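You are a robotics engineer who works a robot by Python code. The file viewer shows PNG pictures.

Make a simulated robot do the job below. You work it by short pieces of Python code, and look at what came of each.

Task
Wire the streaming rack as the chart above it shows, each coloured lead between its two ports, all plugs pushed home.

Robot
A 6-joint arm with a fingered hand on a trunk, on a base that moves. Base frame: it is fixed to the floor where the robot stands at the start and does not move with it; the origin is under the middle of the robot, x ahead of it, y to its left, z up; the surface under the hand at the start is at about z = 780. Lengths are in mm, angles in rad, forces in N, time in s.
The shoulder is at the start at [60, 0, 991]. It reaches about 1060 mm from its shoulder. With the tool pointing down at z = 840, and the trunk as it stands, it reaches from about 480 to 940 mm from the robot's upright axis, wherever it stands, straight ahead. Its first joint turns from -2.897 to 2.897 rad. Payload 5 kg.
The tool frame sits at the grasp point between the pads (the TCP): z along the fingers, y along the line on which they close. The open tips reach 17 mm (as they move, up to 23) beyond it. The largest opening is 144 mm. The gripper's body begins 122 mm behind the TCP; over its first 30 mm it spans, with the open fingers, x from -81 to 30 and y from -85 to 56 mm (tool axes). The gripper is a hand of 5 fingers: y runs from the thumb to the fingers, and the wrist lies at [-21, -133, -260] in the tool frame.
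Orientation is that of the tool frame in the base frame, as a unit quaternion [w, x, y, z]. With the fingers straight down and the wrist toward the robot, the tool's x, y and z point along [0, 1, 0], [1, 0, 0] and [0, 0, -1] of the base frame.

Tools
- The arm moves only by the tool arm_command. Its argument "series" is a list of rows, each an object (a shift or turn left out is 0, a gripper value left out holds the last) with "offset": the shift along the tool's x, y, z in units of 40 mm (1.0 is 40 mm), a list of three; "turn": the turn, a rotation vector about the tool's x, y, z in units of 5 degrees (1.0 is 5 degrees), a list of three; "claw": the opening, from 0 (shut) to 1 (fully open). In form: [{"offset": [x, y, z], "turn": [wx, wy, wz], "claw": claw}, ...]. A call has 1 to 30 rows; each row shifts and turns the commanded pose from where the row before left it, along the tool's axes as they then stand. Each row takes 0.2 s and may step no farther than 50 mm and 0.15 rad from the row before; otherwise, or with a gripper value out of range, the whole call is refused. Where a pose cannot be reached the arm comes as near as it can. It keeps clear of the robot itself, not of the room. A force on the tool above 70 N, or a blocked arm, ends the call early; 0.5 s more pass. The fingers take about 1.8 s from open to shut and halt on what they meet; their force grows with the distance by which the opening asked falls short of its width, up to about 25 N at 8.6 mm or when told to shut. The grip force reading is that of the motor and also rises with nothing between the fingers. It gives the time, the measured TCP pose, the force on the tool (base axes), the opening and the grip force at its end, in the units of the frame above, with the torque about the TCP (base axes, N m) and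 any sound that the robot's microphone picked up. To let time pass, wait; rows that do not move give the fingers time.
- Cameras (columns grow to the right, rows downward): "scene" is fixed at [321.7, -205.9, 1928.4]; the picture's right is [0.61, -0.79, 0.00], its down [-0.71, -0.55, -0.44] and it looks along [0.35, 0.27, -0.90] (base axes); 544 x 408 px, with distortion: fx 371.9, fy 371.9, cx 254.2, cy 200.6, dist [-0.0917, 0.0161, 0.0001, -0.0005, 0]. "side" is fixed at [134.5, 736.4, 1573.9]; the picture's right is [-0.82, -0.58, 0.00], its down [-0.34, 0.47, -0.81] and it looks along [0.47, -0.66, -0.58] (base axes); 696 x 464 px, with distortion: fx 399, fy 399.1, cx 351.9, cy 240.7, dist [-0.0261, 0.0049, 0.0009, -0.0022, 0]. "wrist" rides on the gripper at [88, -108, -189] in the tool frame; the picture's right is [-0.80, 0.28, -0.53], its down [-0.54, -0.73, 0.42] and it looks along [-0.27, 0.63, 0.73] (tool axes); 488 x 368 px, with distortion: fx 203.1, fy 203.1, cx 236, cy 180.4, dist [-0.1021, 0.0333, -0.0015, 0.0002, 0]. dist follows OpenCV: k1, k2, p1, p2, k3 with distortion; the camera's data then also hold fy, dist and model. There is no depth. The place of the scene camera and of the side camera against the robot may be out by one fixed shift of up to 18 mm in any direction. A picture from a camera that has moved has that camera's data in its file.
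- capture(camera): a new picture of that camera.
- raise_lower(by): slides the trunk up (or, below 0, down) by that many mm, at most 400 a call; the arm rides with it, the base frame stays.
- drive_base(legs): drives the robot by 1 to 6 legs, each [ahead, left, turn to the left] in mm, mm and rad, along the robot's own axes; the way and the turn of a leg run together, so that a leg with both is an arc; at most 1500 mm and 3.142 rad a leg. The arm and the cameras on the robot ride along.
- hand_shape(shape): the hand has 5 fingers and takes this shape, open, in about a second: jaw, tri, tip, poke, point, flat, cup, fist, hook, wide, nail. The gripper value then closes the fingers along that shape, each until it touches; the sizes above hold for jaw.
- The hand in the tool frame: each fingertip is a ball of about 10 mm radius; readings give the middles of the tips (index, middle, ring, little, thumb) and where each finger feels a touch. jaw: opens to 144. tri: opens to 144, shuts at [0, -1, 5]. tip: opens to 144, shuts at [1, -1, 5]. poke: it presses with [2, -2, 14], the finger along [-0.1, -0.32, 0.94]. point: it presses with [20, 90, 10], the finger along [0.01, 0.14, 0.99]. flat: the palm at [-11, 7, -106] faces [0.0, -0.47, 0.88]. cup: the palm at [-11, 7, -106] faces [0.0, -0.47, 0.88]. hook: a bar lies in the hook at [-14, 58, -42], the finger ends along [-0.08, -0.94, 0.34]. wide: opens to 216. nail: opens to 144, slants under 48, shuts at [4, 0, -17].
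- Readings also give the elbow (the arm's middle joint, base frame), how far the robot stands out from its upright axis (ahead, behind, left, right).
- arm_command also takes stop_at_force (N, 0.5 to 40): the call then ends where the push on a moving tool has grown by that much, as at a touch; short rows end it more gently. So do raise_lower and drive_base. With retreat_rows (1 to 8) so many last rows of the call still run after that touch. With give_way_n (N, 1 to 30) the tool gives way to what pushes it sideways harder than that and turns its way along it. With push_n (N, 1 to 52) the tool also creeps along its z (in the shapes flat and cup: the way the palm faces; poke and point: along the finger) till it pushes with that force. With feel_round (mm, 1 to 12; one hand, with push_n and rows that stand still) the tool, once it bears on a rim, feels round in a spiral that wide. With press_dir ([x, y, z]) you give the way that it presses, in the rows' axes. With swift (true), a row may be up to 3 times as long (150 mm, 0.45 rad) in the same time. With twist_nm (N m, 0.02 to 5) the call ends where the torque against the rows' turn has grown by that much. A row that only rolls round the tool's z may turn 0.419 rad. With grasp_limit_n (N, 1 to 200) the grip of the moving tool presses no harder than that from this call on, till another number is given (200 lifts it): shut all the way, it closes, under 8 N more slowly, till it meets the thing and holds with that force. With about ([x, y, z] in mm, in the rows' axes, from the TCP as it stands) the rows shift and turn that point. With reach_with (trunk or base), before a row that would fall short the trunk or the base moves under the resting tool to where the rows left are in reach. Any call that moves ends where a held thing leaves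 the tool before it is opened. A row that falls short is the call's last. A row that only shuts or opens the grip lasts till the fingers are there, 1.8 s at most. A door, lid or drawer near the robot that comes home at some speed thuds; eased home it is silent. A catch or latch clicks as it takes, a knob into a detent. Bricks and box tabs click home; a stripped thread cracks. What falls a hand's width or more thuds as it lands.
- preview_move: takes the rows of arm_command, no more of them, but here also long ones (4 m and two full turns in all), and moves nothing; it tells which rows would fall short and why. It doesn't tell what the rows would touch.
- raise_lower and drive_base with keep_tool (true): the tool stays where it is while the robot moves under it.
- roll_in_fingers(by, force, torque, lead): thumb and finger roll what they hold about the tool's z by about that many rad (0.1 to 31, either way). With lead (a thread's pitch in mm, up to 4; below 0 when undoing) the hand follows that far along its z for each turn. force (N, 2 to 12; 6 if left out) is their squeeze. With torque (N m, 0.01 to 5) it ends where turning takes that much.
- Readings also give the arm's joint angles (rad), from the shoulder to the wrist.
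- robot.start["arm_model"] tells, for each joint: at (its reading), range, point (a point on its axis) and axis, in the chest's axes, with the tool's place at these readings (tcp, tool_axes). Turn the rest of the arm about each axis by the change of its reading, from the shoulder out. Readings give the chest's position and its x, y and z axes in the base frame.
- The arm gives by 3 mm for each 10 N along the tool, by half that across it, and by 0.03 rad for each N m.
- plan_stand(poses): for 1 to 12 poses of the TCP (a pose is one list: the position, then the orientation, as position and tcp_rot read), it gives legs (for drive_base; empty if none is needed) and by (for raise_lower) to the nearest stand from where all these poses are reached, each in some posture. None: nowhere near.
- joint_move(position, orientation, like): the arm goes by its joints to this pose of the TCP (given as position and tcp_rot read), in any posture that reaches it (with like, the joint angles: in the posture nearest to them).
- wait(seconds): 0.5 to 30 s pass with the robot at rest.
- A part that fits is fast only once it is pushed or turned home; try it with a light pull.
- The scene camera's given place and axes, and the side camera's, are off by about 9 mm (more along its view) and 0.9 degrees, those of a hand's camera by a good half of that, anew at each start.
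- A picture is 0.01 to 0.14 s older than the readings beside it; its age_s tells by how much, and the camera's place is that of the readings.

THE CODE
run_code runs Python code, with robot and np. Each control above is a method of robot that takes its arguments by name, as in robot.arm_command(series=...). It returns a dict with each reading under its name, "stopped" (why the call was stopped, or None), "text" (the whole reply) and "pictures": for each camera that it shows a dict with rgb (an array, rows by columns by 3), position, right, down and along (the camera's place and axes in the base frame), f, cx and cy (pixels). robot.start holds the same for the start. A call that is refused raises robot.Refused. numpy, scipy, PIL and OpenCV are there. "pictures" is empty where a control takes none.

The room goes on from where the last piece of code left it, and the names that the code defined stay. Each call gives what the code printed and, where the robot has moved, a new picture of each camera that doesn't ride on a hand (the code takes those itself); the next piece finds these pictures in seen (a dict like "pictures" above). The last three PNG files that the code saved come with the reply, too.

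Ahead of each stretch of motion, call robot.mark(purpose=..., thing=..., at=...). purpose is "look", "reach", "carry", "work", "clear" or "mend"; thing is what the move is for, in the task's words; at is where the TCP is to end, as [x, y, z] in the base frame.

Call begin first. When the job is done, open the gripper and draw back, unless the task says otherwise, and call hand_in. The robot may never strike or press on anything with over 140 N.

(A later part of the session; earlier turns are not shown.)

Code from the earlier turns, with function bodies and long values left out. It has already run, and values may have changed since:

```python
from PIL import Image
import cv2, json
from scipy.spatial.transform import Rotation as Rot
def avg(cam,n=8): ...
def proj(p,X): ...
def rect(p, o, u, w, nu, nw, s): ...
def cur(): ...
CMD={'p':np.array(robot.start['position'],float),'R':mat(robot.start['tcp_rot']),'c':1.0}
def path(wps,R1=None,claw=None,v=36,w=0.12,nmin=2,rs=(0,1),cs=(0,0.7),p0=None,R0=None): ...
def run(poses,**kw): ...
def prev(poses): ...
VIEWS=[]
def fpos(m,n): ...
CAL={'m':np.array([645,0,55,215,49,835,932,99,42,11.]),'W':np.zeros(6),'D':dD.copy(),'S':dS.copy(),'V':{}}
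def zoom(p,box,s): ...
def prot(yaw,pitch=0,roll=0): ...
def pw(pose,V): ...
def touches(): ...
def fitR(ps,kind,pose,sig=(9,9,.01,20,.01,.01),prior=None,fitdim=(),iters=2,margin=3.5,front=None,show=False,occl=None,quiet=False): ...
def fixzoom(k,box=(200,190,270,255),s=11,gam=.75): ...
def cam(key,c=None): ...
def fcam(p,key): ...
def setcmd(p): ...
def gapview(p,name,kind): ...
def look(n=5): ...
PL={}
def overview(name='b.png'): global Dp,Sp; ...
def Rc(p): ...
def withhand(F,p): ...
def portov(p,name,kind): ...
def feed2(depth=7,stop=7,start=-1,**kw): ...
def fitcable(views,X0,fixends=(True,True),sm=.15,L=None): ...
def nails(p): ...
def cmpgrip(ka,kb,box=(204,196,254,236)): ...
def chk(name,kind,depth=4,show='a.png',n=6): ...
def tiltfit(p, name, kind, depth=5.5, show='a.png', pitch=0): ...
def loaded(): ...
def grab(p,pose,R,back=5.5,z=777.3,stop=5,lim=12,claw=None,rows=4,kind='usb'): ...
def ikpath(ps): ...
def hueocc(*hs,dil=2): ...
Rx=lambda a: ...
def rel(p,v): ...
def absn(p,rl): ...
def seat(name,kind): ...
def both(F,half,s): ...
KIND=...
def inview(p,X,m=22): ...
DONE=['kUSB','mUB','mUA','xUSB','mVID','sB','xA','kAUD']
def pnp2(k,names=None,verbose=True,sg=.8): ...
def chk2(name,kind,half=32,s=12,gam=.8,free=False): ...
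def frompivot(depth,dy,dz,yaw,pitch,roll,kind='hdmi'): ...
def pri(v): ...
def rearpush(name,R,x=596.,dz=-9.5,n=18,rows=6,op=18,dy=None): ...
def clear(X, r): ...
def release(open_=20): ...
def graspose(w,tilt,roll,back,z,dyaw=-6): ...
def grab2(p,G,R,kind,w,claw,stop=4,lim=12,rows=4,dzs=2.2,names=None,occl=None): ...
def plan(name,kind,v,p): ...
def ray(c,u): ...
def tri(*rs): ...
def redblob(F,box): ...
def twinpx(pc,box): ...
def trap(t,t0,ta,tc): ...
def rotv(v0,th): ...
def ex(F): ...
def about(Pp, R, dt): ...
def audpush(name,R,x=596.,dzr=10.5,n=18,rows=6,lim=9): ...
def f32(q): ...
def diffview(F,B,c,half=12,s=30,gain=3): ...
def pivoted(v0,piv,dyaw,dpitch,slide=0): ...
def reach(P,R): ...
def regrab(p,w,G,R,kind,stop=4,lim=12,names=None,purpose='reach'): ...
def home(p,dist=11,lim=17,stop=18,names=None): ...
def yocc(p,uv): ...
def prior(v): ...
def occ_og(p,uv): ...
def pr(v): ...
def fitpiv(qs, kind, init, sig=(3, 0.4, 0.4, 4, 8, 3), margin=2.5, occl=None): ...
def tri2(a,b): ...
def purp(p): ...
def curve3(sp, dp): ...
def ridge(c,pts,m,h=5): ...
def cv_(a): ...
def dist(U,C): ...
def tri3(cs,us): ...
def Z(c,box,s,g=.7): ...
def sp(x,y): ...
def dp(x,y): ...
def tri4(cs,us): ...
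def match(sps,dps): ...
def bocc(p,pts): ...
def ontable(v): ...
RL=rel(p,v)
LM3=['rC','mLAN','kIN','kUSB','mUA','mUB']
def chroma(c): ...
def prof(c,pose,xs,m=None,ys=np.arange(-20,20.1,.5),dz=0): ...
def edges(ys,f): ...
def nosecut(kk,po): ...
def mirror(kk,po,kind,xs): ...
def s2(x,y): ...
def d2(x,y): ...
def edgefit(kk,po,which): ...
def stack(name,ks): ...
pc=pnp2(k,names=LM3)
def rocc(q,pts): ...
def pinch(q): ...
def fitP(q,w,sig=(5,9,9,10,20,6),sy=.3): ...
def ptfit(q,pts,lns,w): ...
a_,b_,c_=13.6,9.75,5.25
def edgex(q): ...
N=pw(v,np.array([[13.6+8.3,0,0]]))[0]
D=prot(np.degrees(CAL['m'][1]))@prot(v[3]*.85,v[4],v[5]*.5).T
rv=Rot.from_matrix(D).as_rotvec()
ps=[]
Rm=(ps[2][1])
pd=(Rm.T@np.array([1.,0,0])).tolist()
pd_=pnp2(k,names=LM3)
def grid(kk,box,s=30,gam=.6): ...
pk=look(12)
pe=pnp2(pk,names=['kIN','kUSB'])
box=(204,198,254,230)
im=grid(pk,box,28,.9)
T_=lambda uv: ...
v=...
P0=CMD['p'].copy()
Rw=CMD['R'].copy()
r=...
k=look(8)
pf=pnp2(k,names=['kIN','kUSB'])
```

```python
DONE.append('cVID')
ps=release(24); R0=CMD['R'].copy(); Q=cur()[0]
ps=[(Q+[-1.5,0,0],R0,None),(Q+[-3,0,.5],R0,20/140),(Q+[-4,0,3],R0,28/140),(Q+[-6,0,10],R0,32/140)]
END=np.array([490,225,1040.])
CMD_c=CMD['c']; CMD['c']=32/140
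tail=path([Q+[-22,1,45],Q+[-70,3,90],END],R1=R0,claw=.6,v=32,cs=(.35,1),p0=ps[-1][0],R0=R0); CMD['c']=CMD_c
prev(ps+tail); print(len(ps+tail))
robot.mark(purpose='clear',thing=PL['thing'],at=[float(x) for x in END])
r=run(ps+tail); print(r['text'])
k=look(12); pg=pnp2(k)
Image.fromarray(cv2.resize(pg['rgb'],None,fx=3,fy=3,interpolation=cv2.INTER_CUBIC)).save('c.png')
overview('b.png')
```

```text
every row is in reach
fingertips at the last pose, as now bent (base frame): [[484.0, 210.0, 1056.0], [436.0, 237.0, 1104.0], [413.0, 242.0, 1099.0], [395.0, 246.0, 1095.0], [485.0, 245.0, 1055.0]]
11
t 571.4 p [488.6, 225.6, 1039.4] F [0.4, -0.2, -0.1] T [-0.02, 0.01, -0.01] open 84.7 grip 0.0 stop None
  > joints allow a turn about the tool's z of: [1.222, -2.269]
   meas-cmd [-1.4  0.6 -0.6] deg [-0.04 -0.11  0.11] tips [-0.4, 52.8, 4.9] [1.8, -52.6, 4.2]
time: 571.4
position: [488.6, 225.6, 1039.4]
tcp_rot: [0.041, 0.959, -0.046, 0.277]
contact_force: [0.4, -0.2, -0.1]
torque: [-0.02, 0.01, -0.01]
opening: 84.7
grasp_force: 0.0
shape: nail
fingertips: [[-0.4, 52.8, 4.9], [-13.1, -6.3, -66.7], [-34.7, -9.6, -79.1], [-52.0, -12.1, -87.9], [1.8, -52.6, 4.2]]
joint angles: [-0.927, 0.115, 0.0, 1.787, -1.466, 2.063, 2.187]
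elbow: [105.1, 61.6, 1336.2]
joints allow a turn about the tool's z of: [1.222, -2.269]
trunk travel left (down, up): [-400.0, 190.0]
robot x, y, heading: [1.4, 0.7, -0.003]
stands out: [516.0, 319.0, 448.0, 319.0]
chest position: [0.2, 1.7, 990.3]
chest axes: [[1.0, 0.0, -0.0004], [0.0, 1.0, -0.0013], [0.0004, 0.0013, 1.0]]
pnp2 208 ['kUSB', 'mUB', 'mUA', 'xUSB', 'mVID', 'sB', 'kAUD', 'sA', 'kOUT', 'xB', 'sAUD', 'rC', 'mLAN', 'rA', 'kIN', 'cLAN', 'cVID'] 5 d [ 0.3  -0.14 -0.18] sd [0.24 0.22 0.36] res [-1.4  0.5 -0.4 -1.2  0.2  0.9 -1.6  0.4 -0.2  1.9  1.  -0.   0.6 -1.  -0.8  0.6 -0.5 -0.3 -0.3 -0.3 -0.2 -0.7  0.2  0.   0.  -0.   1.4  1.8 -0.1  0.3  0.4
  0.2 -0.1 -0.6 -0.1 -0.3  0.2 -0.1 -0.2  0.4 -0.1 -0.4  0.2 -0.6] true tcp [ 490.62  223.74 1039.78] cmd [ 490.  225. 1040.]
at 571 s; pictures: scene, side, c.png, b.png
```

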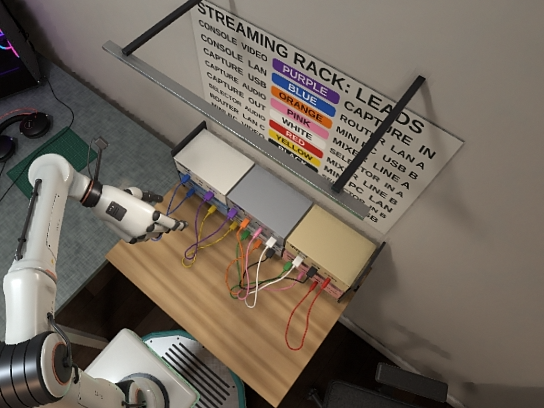

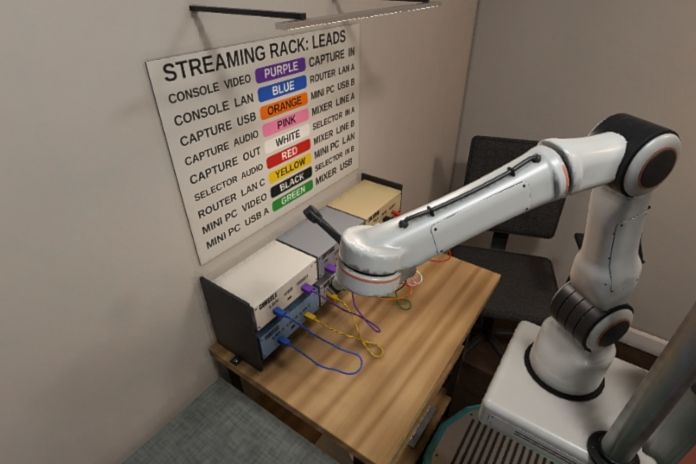

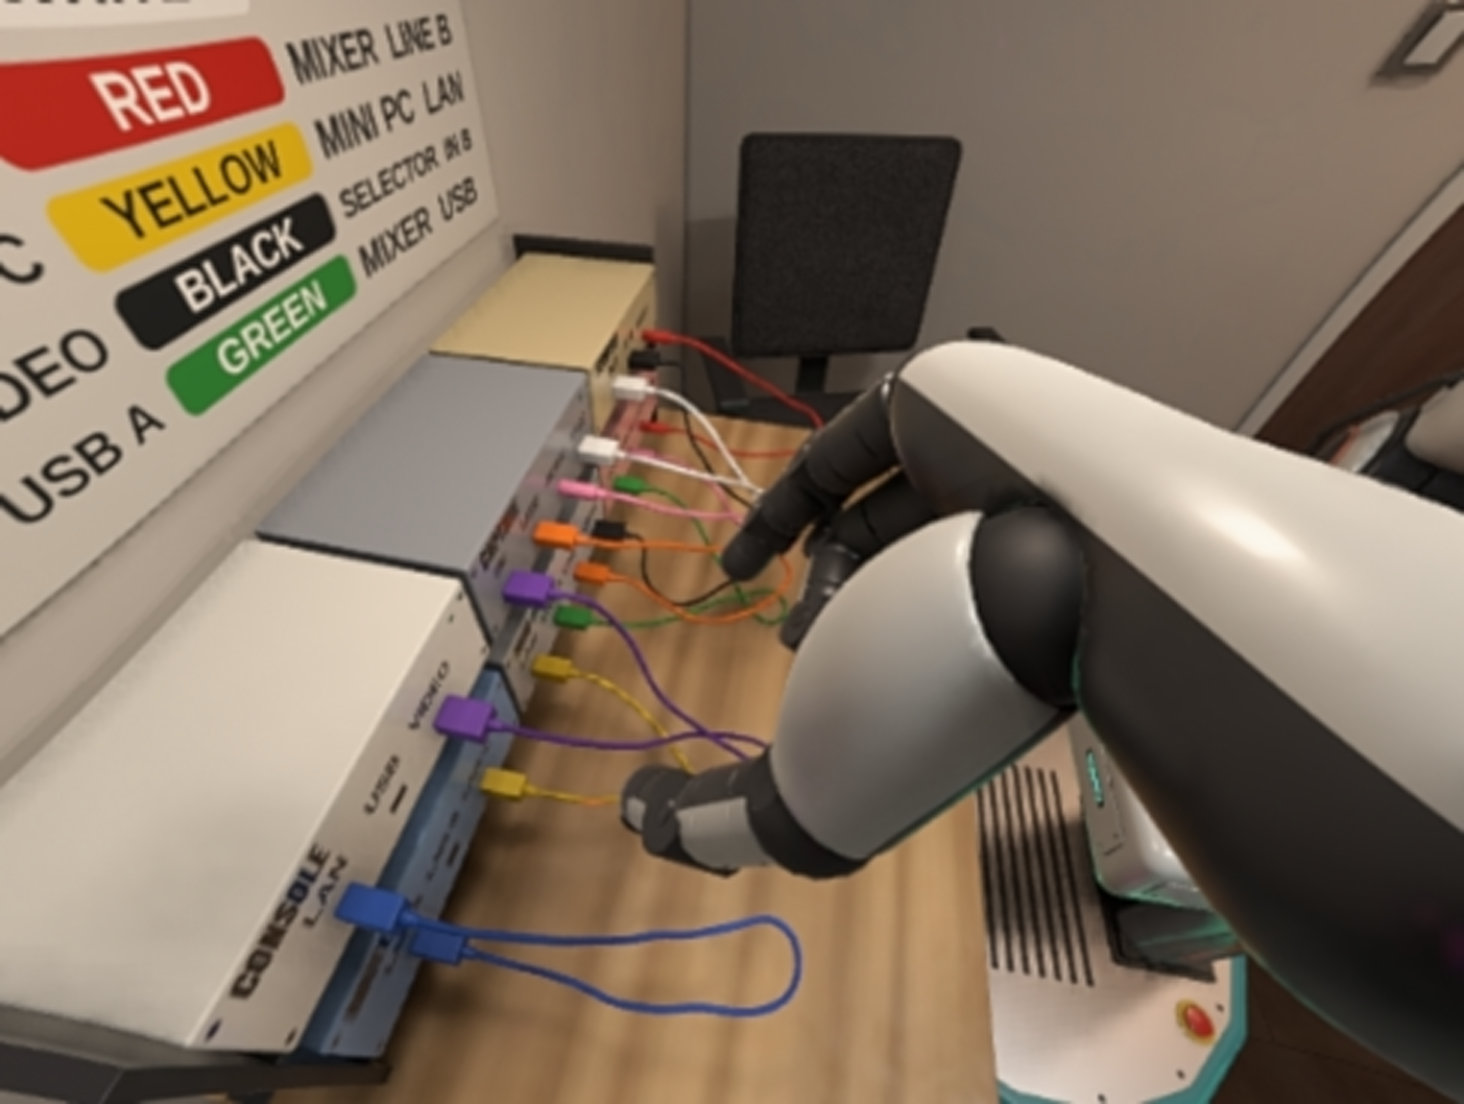

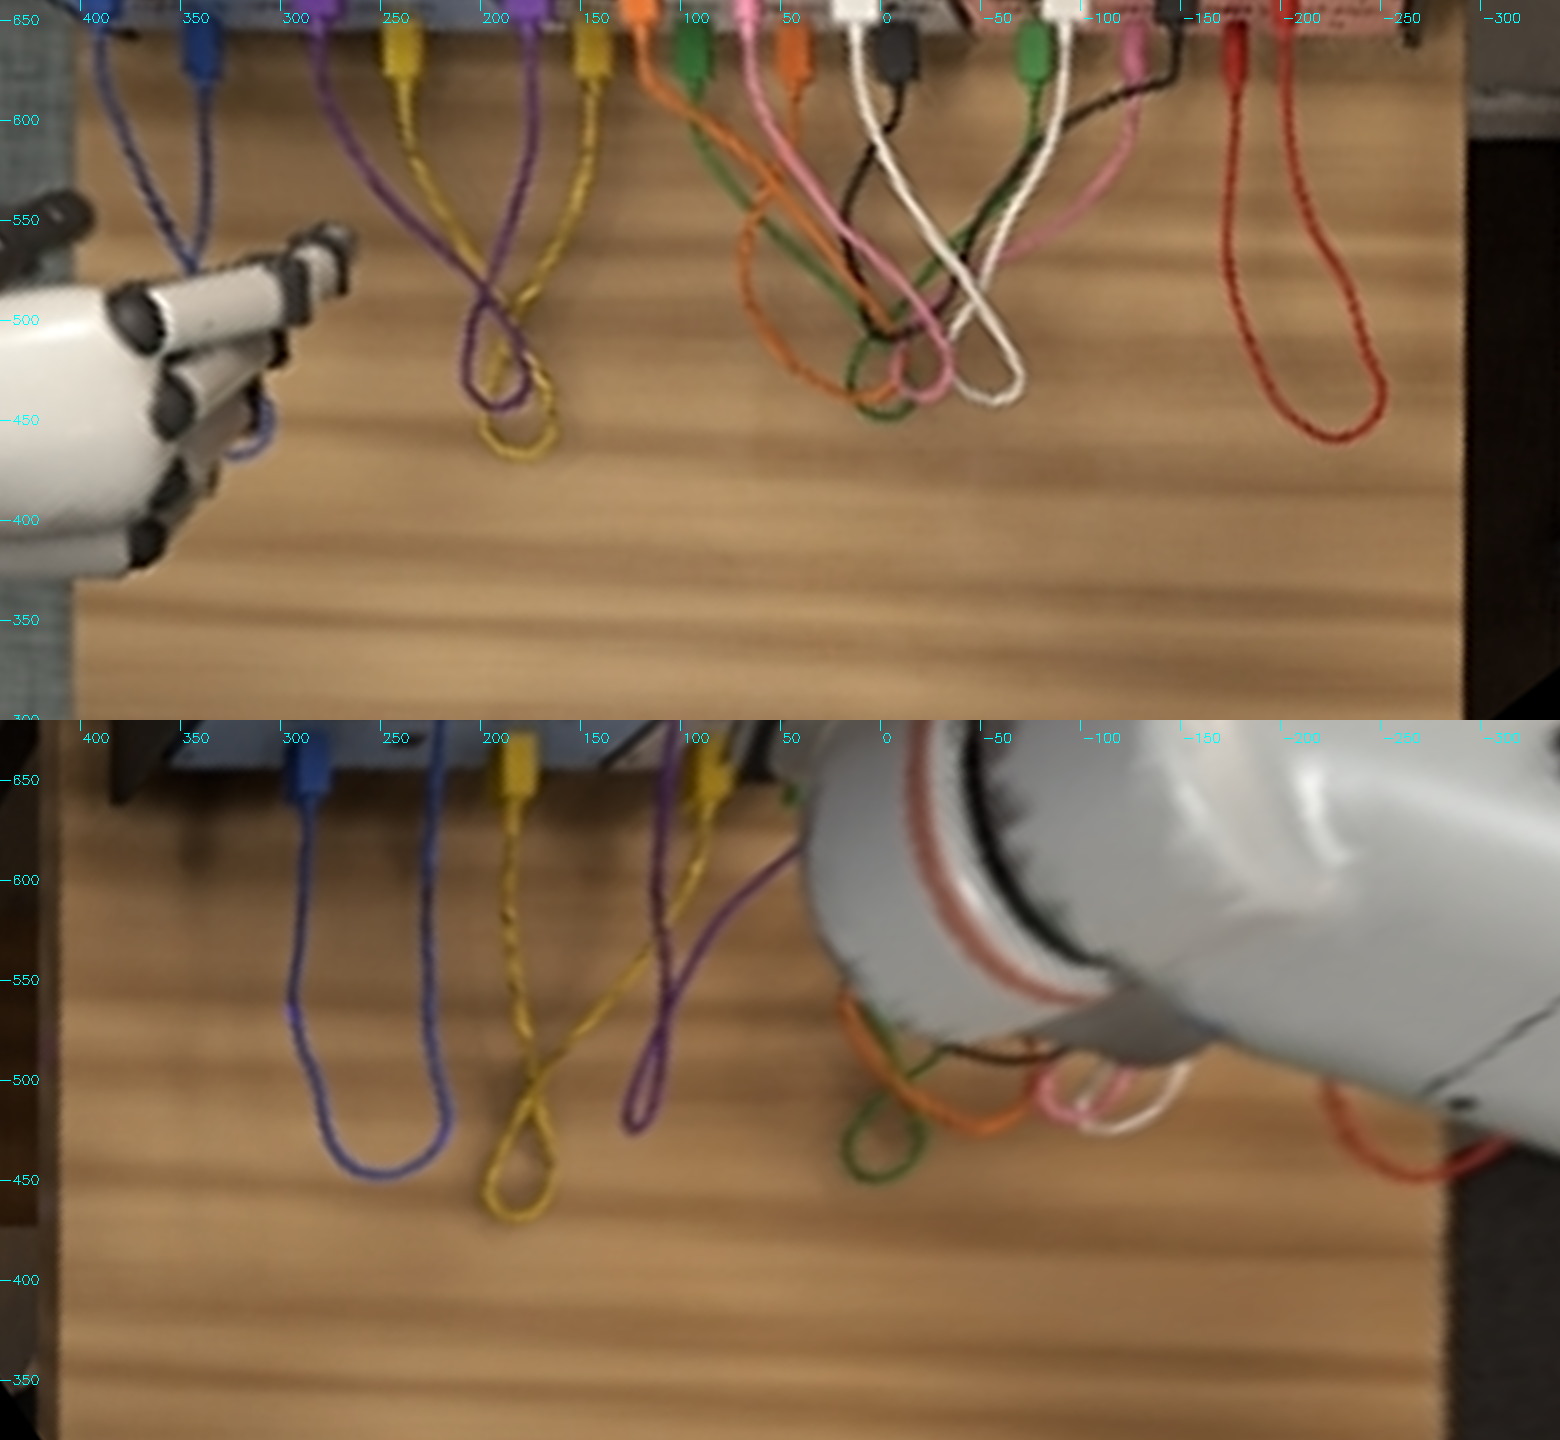

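```python
Sp=fcam(avg('scene',16),'S')
for nm in DONE:
    s0=seat(nm,KIND[nm]); o=[]
    for c in(pg,Sp):
        try: w=fitR([c],KIND[nm],s0,sig=(5,5,.01,.5,.01,.01),quiet=True); o.append((w[:2]-s0[:2]).round(1))
        except Exception as e: o.append(None)
    print(nm,KIND[nm],fpos(CAL['m'],nm).round(0),o)
print(len(DONE),len(set(DONE)))
# mosaic of the rack's face from stored wrist views (best view per pixel, median of the top few)
s=2.6; o=[635.6,385,985]; nu,nw=655,200
U,V=np.meshgrid((np.arange(int(nu*s))+.5)/s,(np.arange(int(nw*s))+.5)/s); X=np.stack([np.full(U.shape,635.6),385-U,985-V],-1)
Xs=X[::8,::8].reshape(-1,3); st=[];sc=[]
for kk in range(0,len(VIEWS),1):
    try: q=cam(kk)
    except Exception: continue
    C=np.array(q['position'],float)
    if C[0]>560: continue
    d=Xs-C; n=np.linalg.norm(d,axis=1); uv=proj(q,Xs); ok=(uv[:,0]>3)&(uv[:,0]<484)&(uv[:,1]>3)&(uv[:,1]<364)&((d@np.array(q['along']))>.45*n)
    ok&=~((uv[:,0]>205)&(uv[:,1]>105)&(uv[:,1]<300+np.clip(uv[:,0]-380,0,None)))
    w=(203/n*d[:,0]/n*ok).reshape(X[::8,::8].shape[:2]); 
    if w.max()>.35: st.append(kk); sc.append(w)
sc=np.array(sc); idx=np.argsort(-sc,0)[:7]; out=np.zeros((7,)+U.shape+(3,),np.uint8)
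for j in np.unique(idx):
    im=rect(cam(st[j]),o,[0,-1,0],[0,0,-1],nu,nw,s)
    for t in range(7):
        m=np.kron((idx[t]==j)&(sc[j]>0),np.ones((8,8),bool))[:U.shape[0],:U.shape[1]]; out[t][m]=im[m]
o_=np.where(out.sum(-1,keepdims=True)>0,out.astype(float),np.nan)
import warnings
with warnings.catch_warnings():
    warnings.simplefilter('ignore'); mos=np.nan_to_num(np.nanmedian(o_,0))
mos=(255*(mos/255.)**.6).astype(np.uint8).copy()
for nm in DONE:
    P=fpos(CAL['m'],nm); cv2.putText(mos,nm,(int((385-P[1])*s)-22,int((985-P[2])*s)+38),0,.55,(0,255,255),2)
Image.fromarray(mos).save('a.png')
im,_=zoom(Sp,(165,150,355,320),7); Image.fromarray((255*(im/255.)**.8).astype(np.uint8)).save('b.png')
im,_=zoom(pg,(100,95,260,335),5); Image.fromarray((255*(im/255.)**.8).astype(np.uint8)).save('c.png')
```

```text
kUSB usb [635.  81. 930.] [array([-1. , -0.6]), array([-3. , -1.3])]
mUB usb [635.  33. 835.] [array([-1.1,  0.8]), array([-1.3, -1.1])]
mUA usb [635.  81. 835.] [array([ 0.2, -0.8]), array([-1.3, -0.3])]
xUSB usb [634. -82. 835.] [array([-1.6, -0.6]), array([ 0. , -0.5])]
mVID hdmi [634. -15. 835.] [array([ 0.2, -3.2]), array([-0.9, -0.6])]
sB hdmi [ 634. -154.  930.] [array([0.8, 0.2]), array([ 0., -1.])]
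xA aud [ 634. -130.  835.] [array([-16.4,   8.1]), array([ 0.5, -0.4])]
kAUD aud [635.  33. 930.] [array([-0.1,  1. ]), array([-0.5,  0.1])]
sA hdmi [ 634. -106.  930.] [array([-0.7, -0.7]), array([0.4, 0.2])]
kOUT hdmi [634. -15. 930.] [array([-1. ,  0.8]), array([-1.3,  1.1])]
xB aud [ 634. -178.  835.] [array([-0.8,  0.5]), array([-0.7, -0.5])]
sAUD aud [ 634. -202.  930.] [array([-0.8,  1.2]), array([-0.3,  0.1])]
rC lan [636. 220. 835.] [array([-0.3,  0. ]), array([-2.8, -1.9])]
mLAN lan [635. 129. 835.] [array([-0.4, -0. ]), array([-1.7,  1.3])]
rA lan [636. 316. 835.] [array([ 0.7, -0.7]), array([-2.1, -0.9])]
kIN hdmi [635. 129. 930.] [array([-0.4, -0.2]), array([-1.5, -0.2])]
cLAN lan [636. 316. 930.] [array([-0.2, -0. ]), array([-0.6,  0.4])]
cVID hdmi [636. 220. 930.] [array([-0.5,  0.3]), array([-1.6,  0.5])]
18 18
code4:25: RuntimeWarning: overflow encountered in cast
  uv=proj(p,X.reshape(-1,3)).reshape(*U.shape,2).astype(np.float32)
at 571 s; pictures: a.png, b.png, c.png
```

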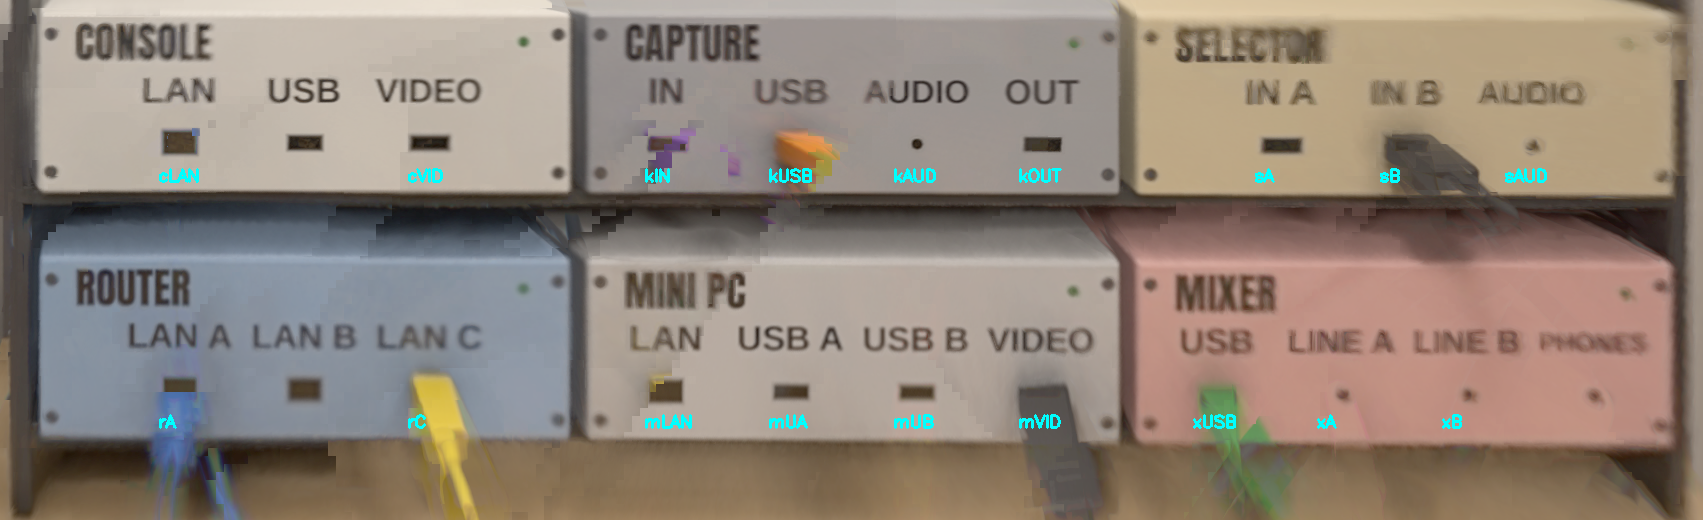

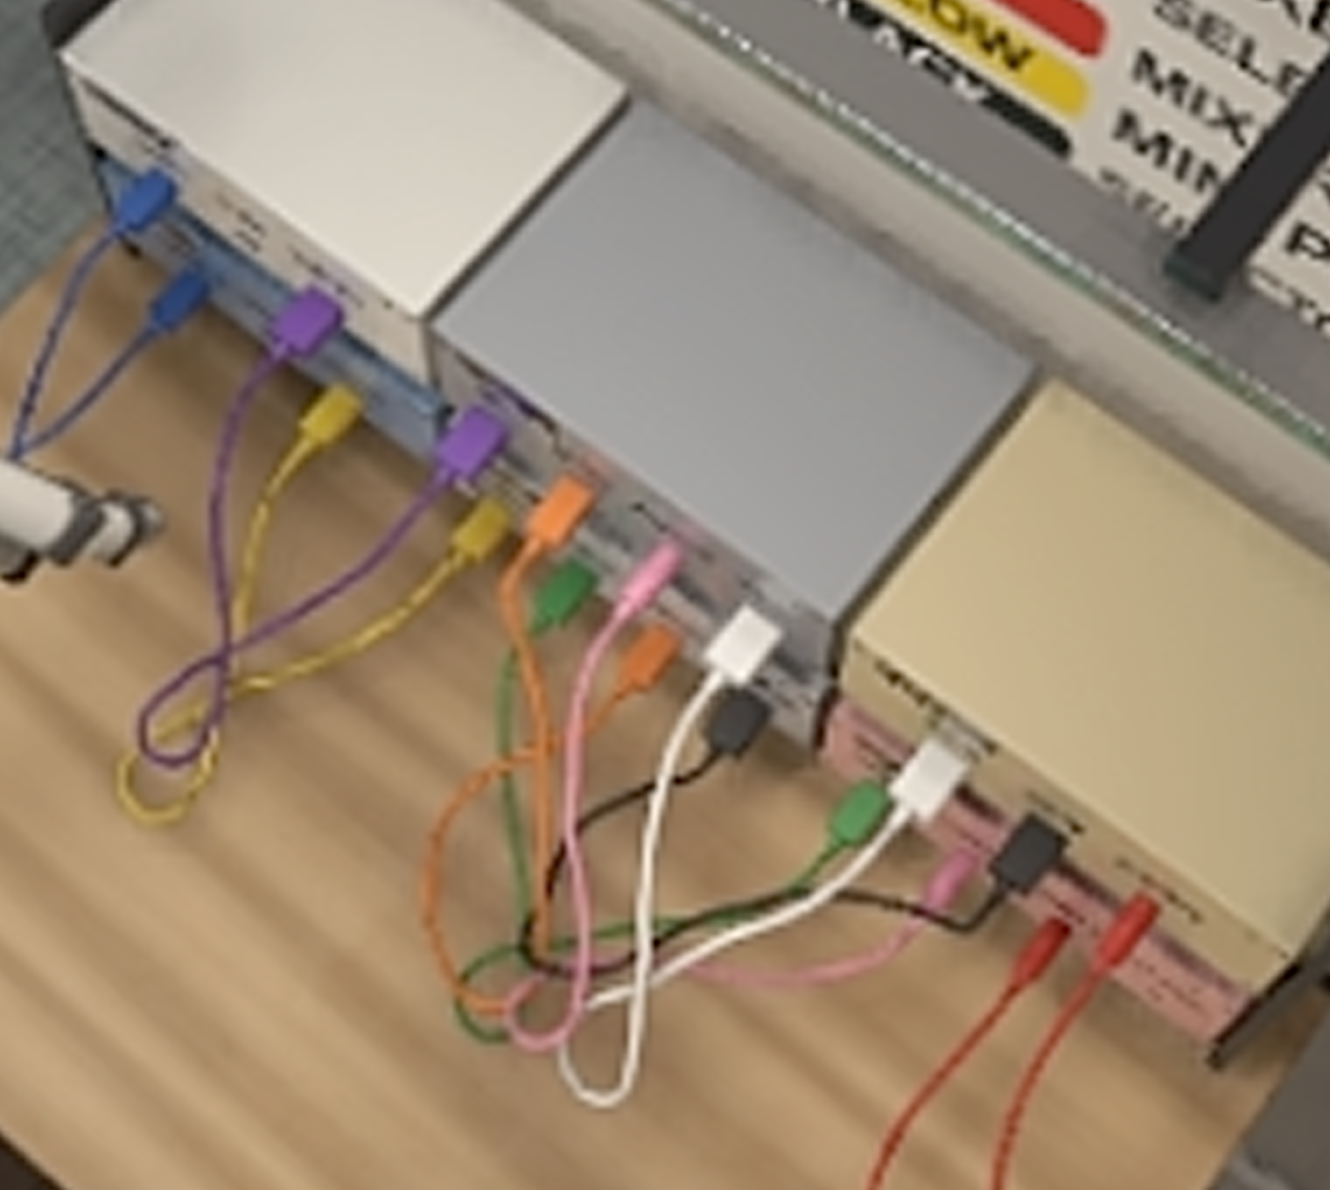

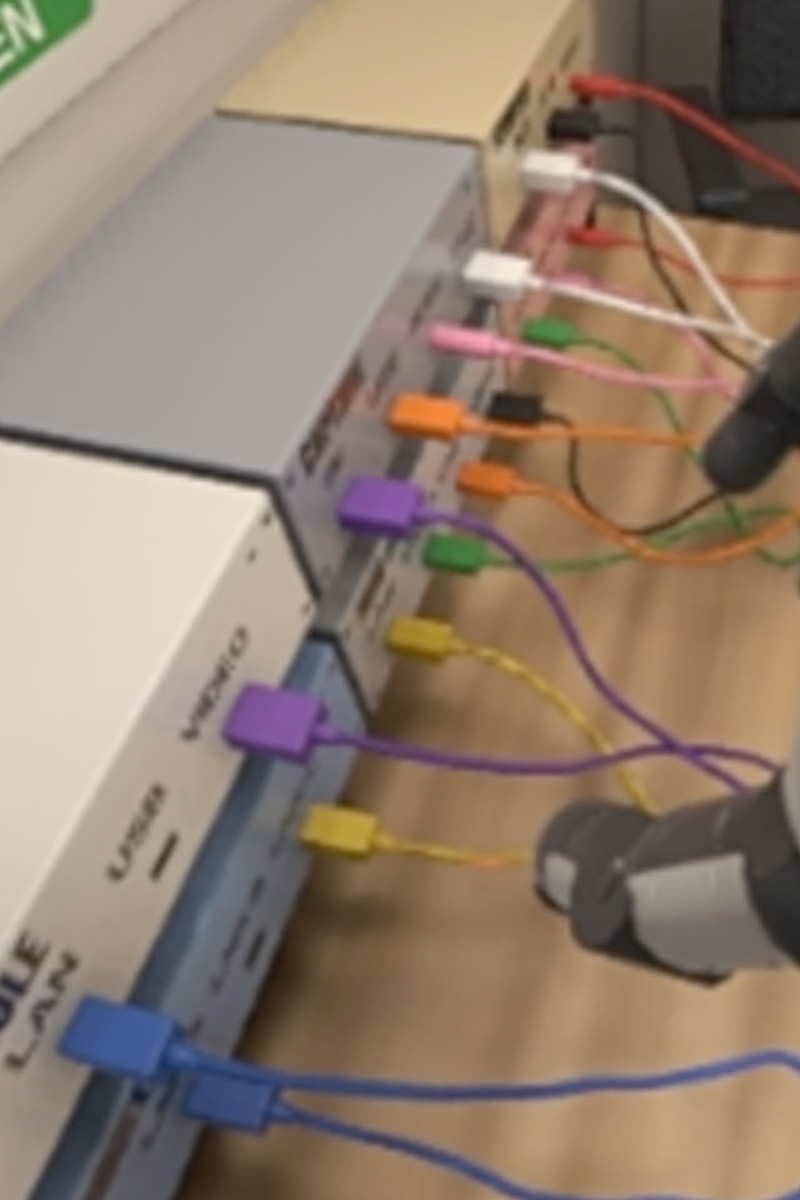

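Request:
hand_in()

```text
Handed in.
```

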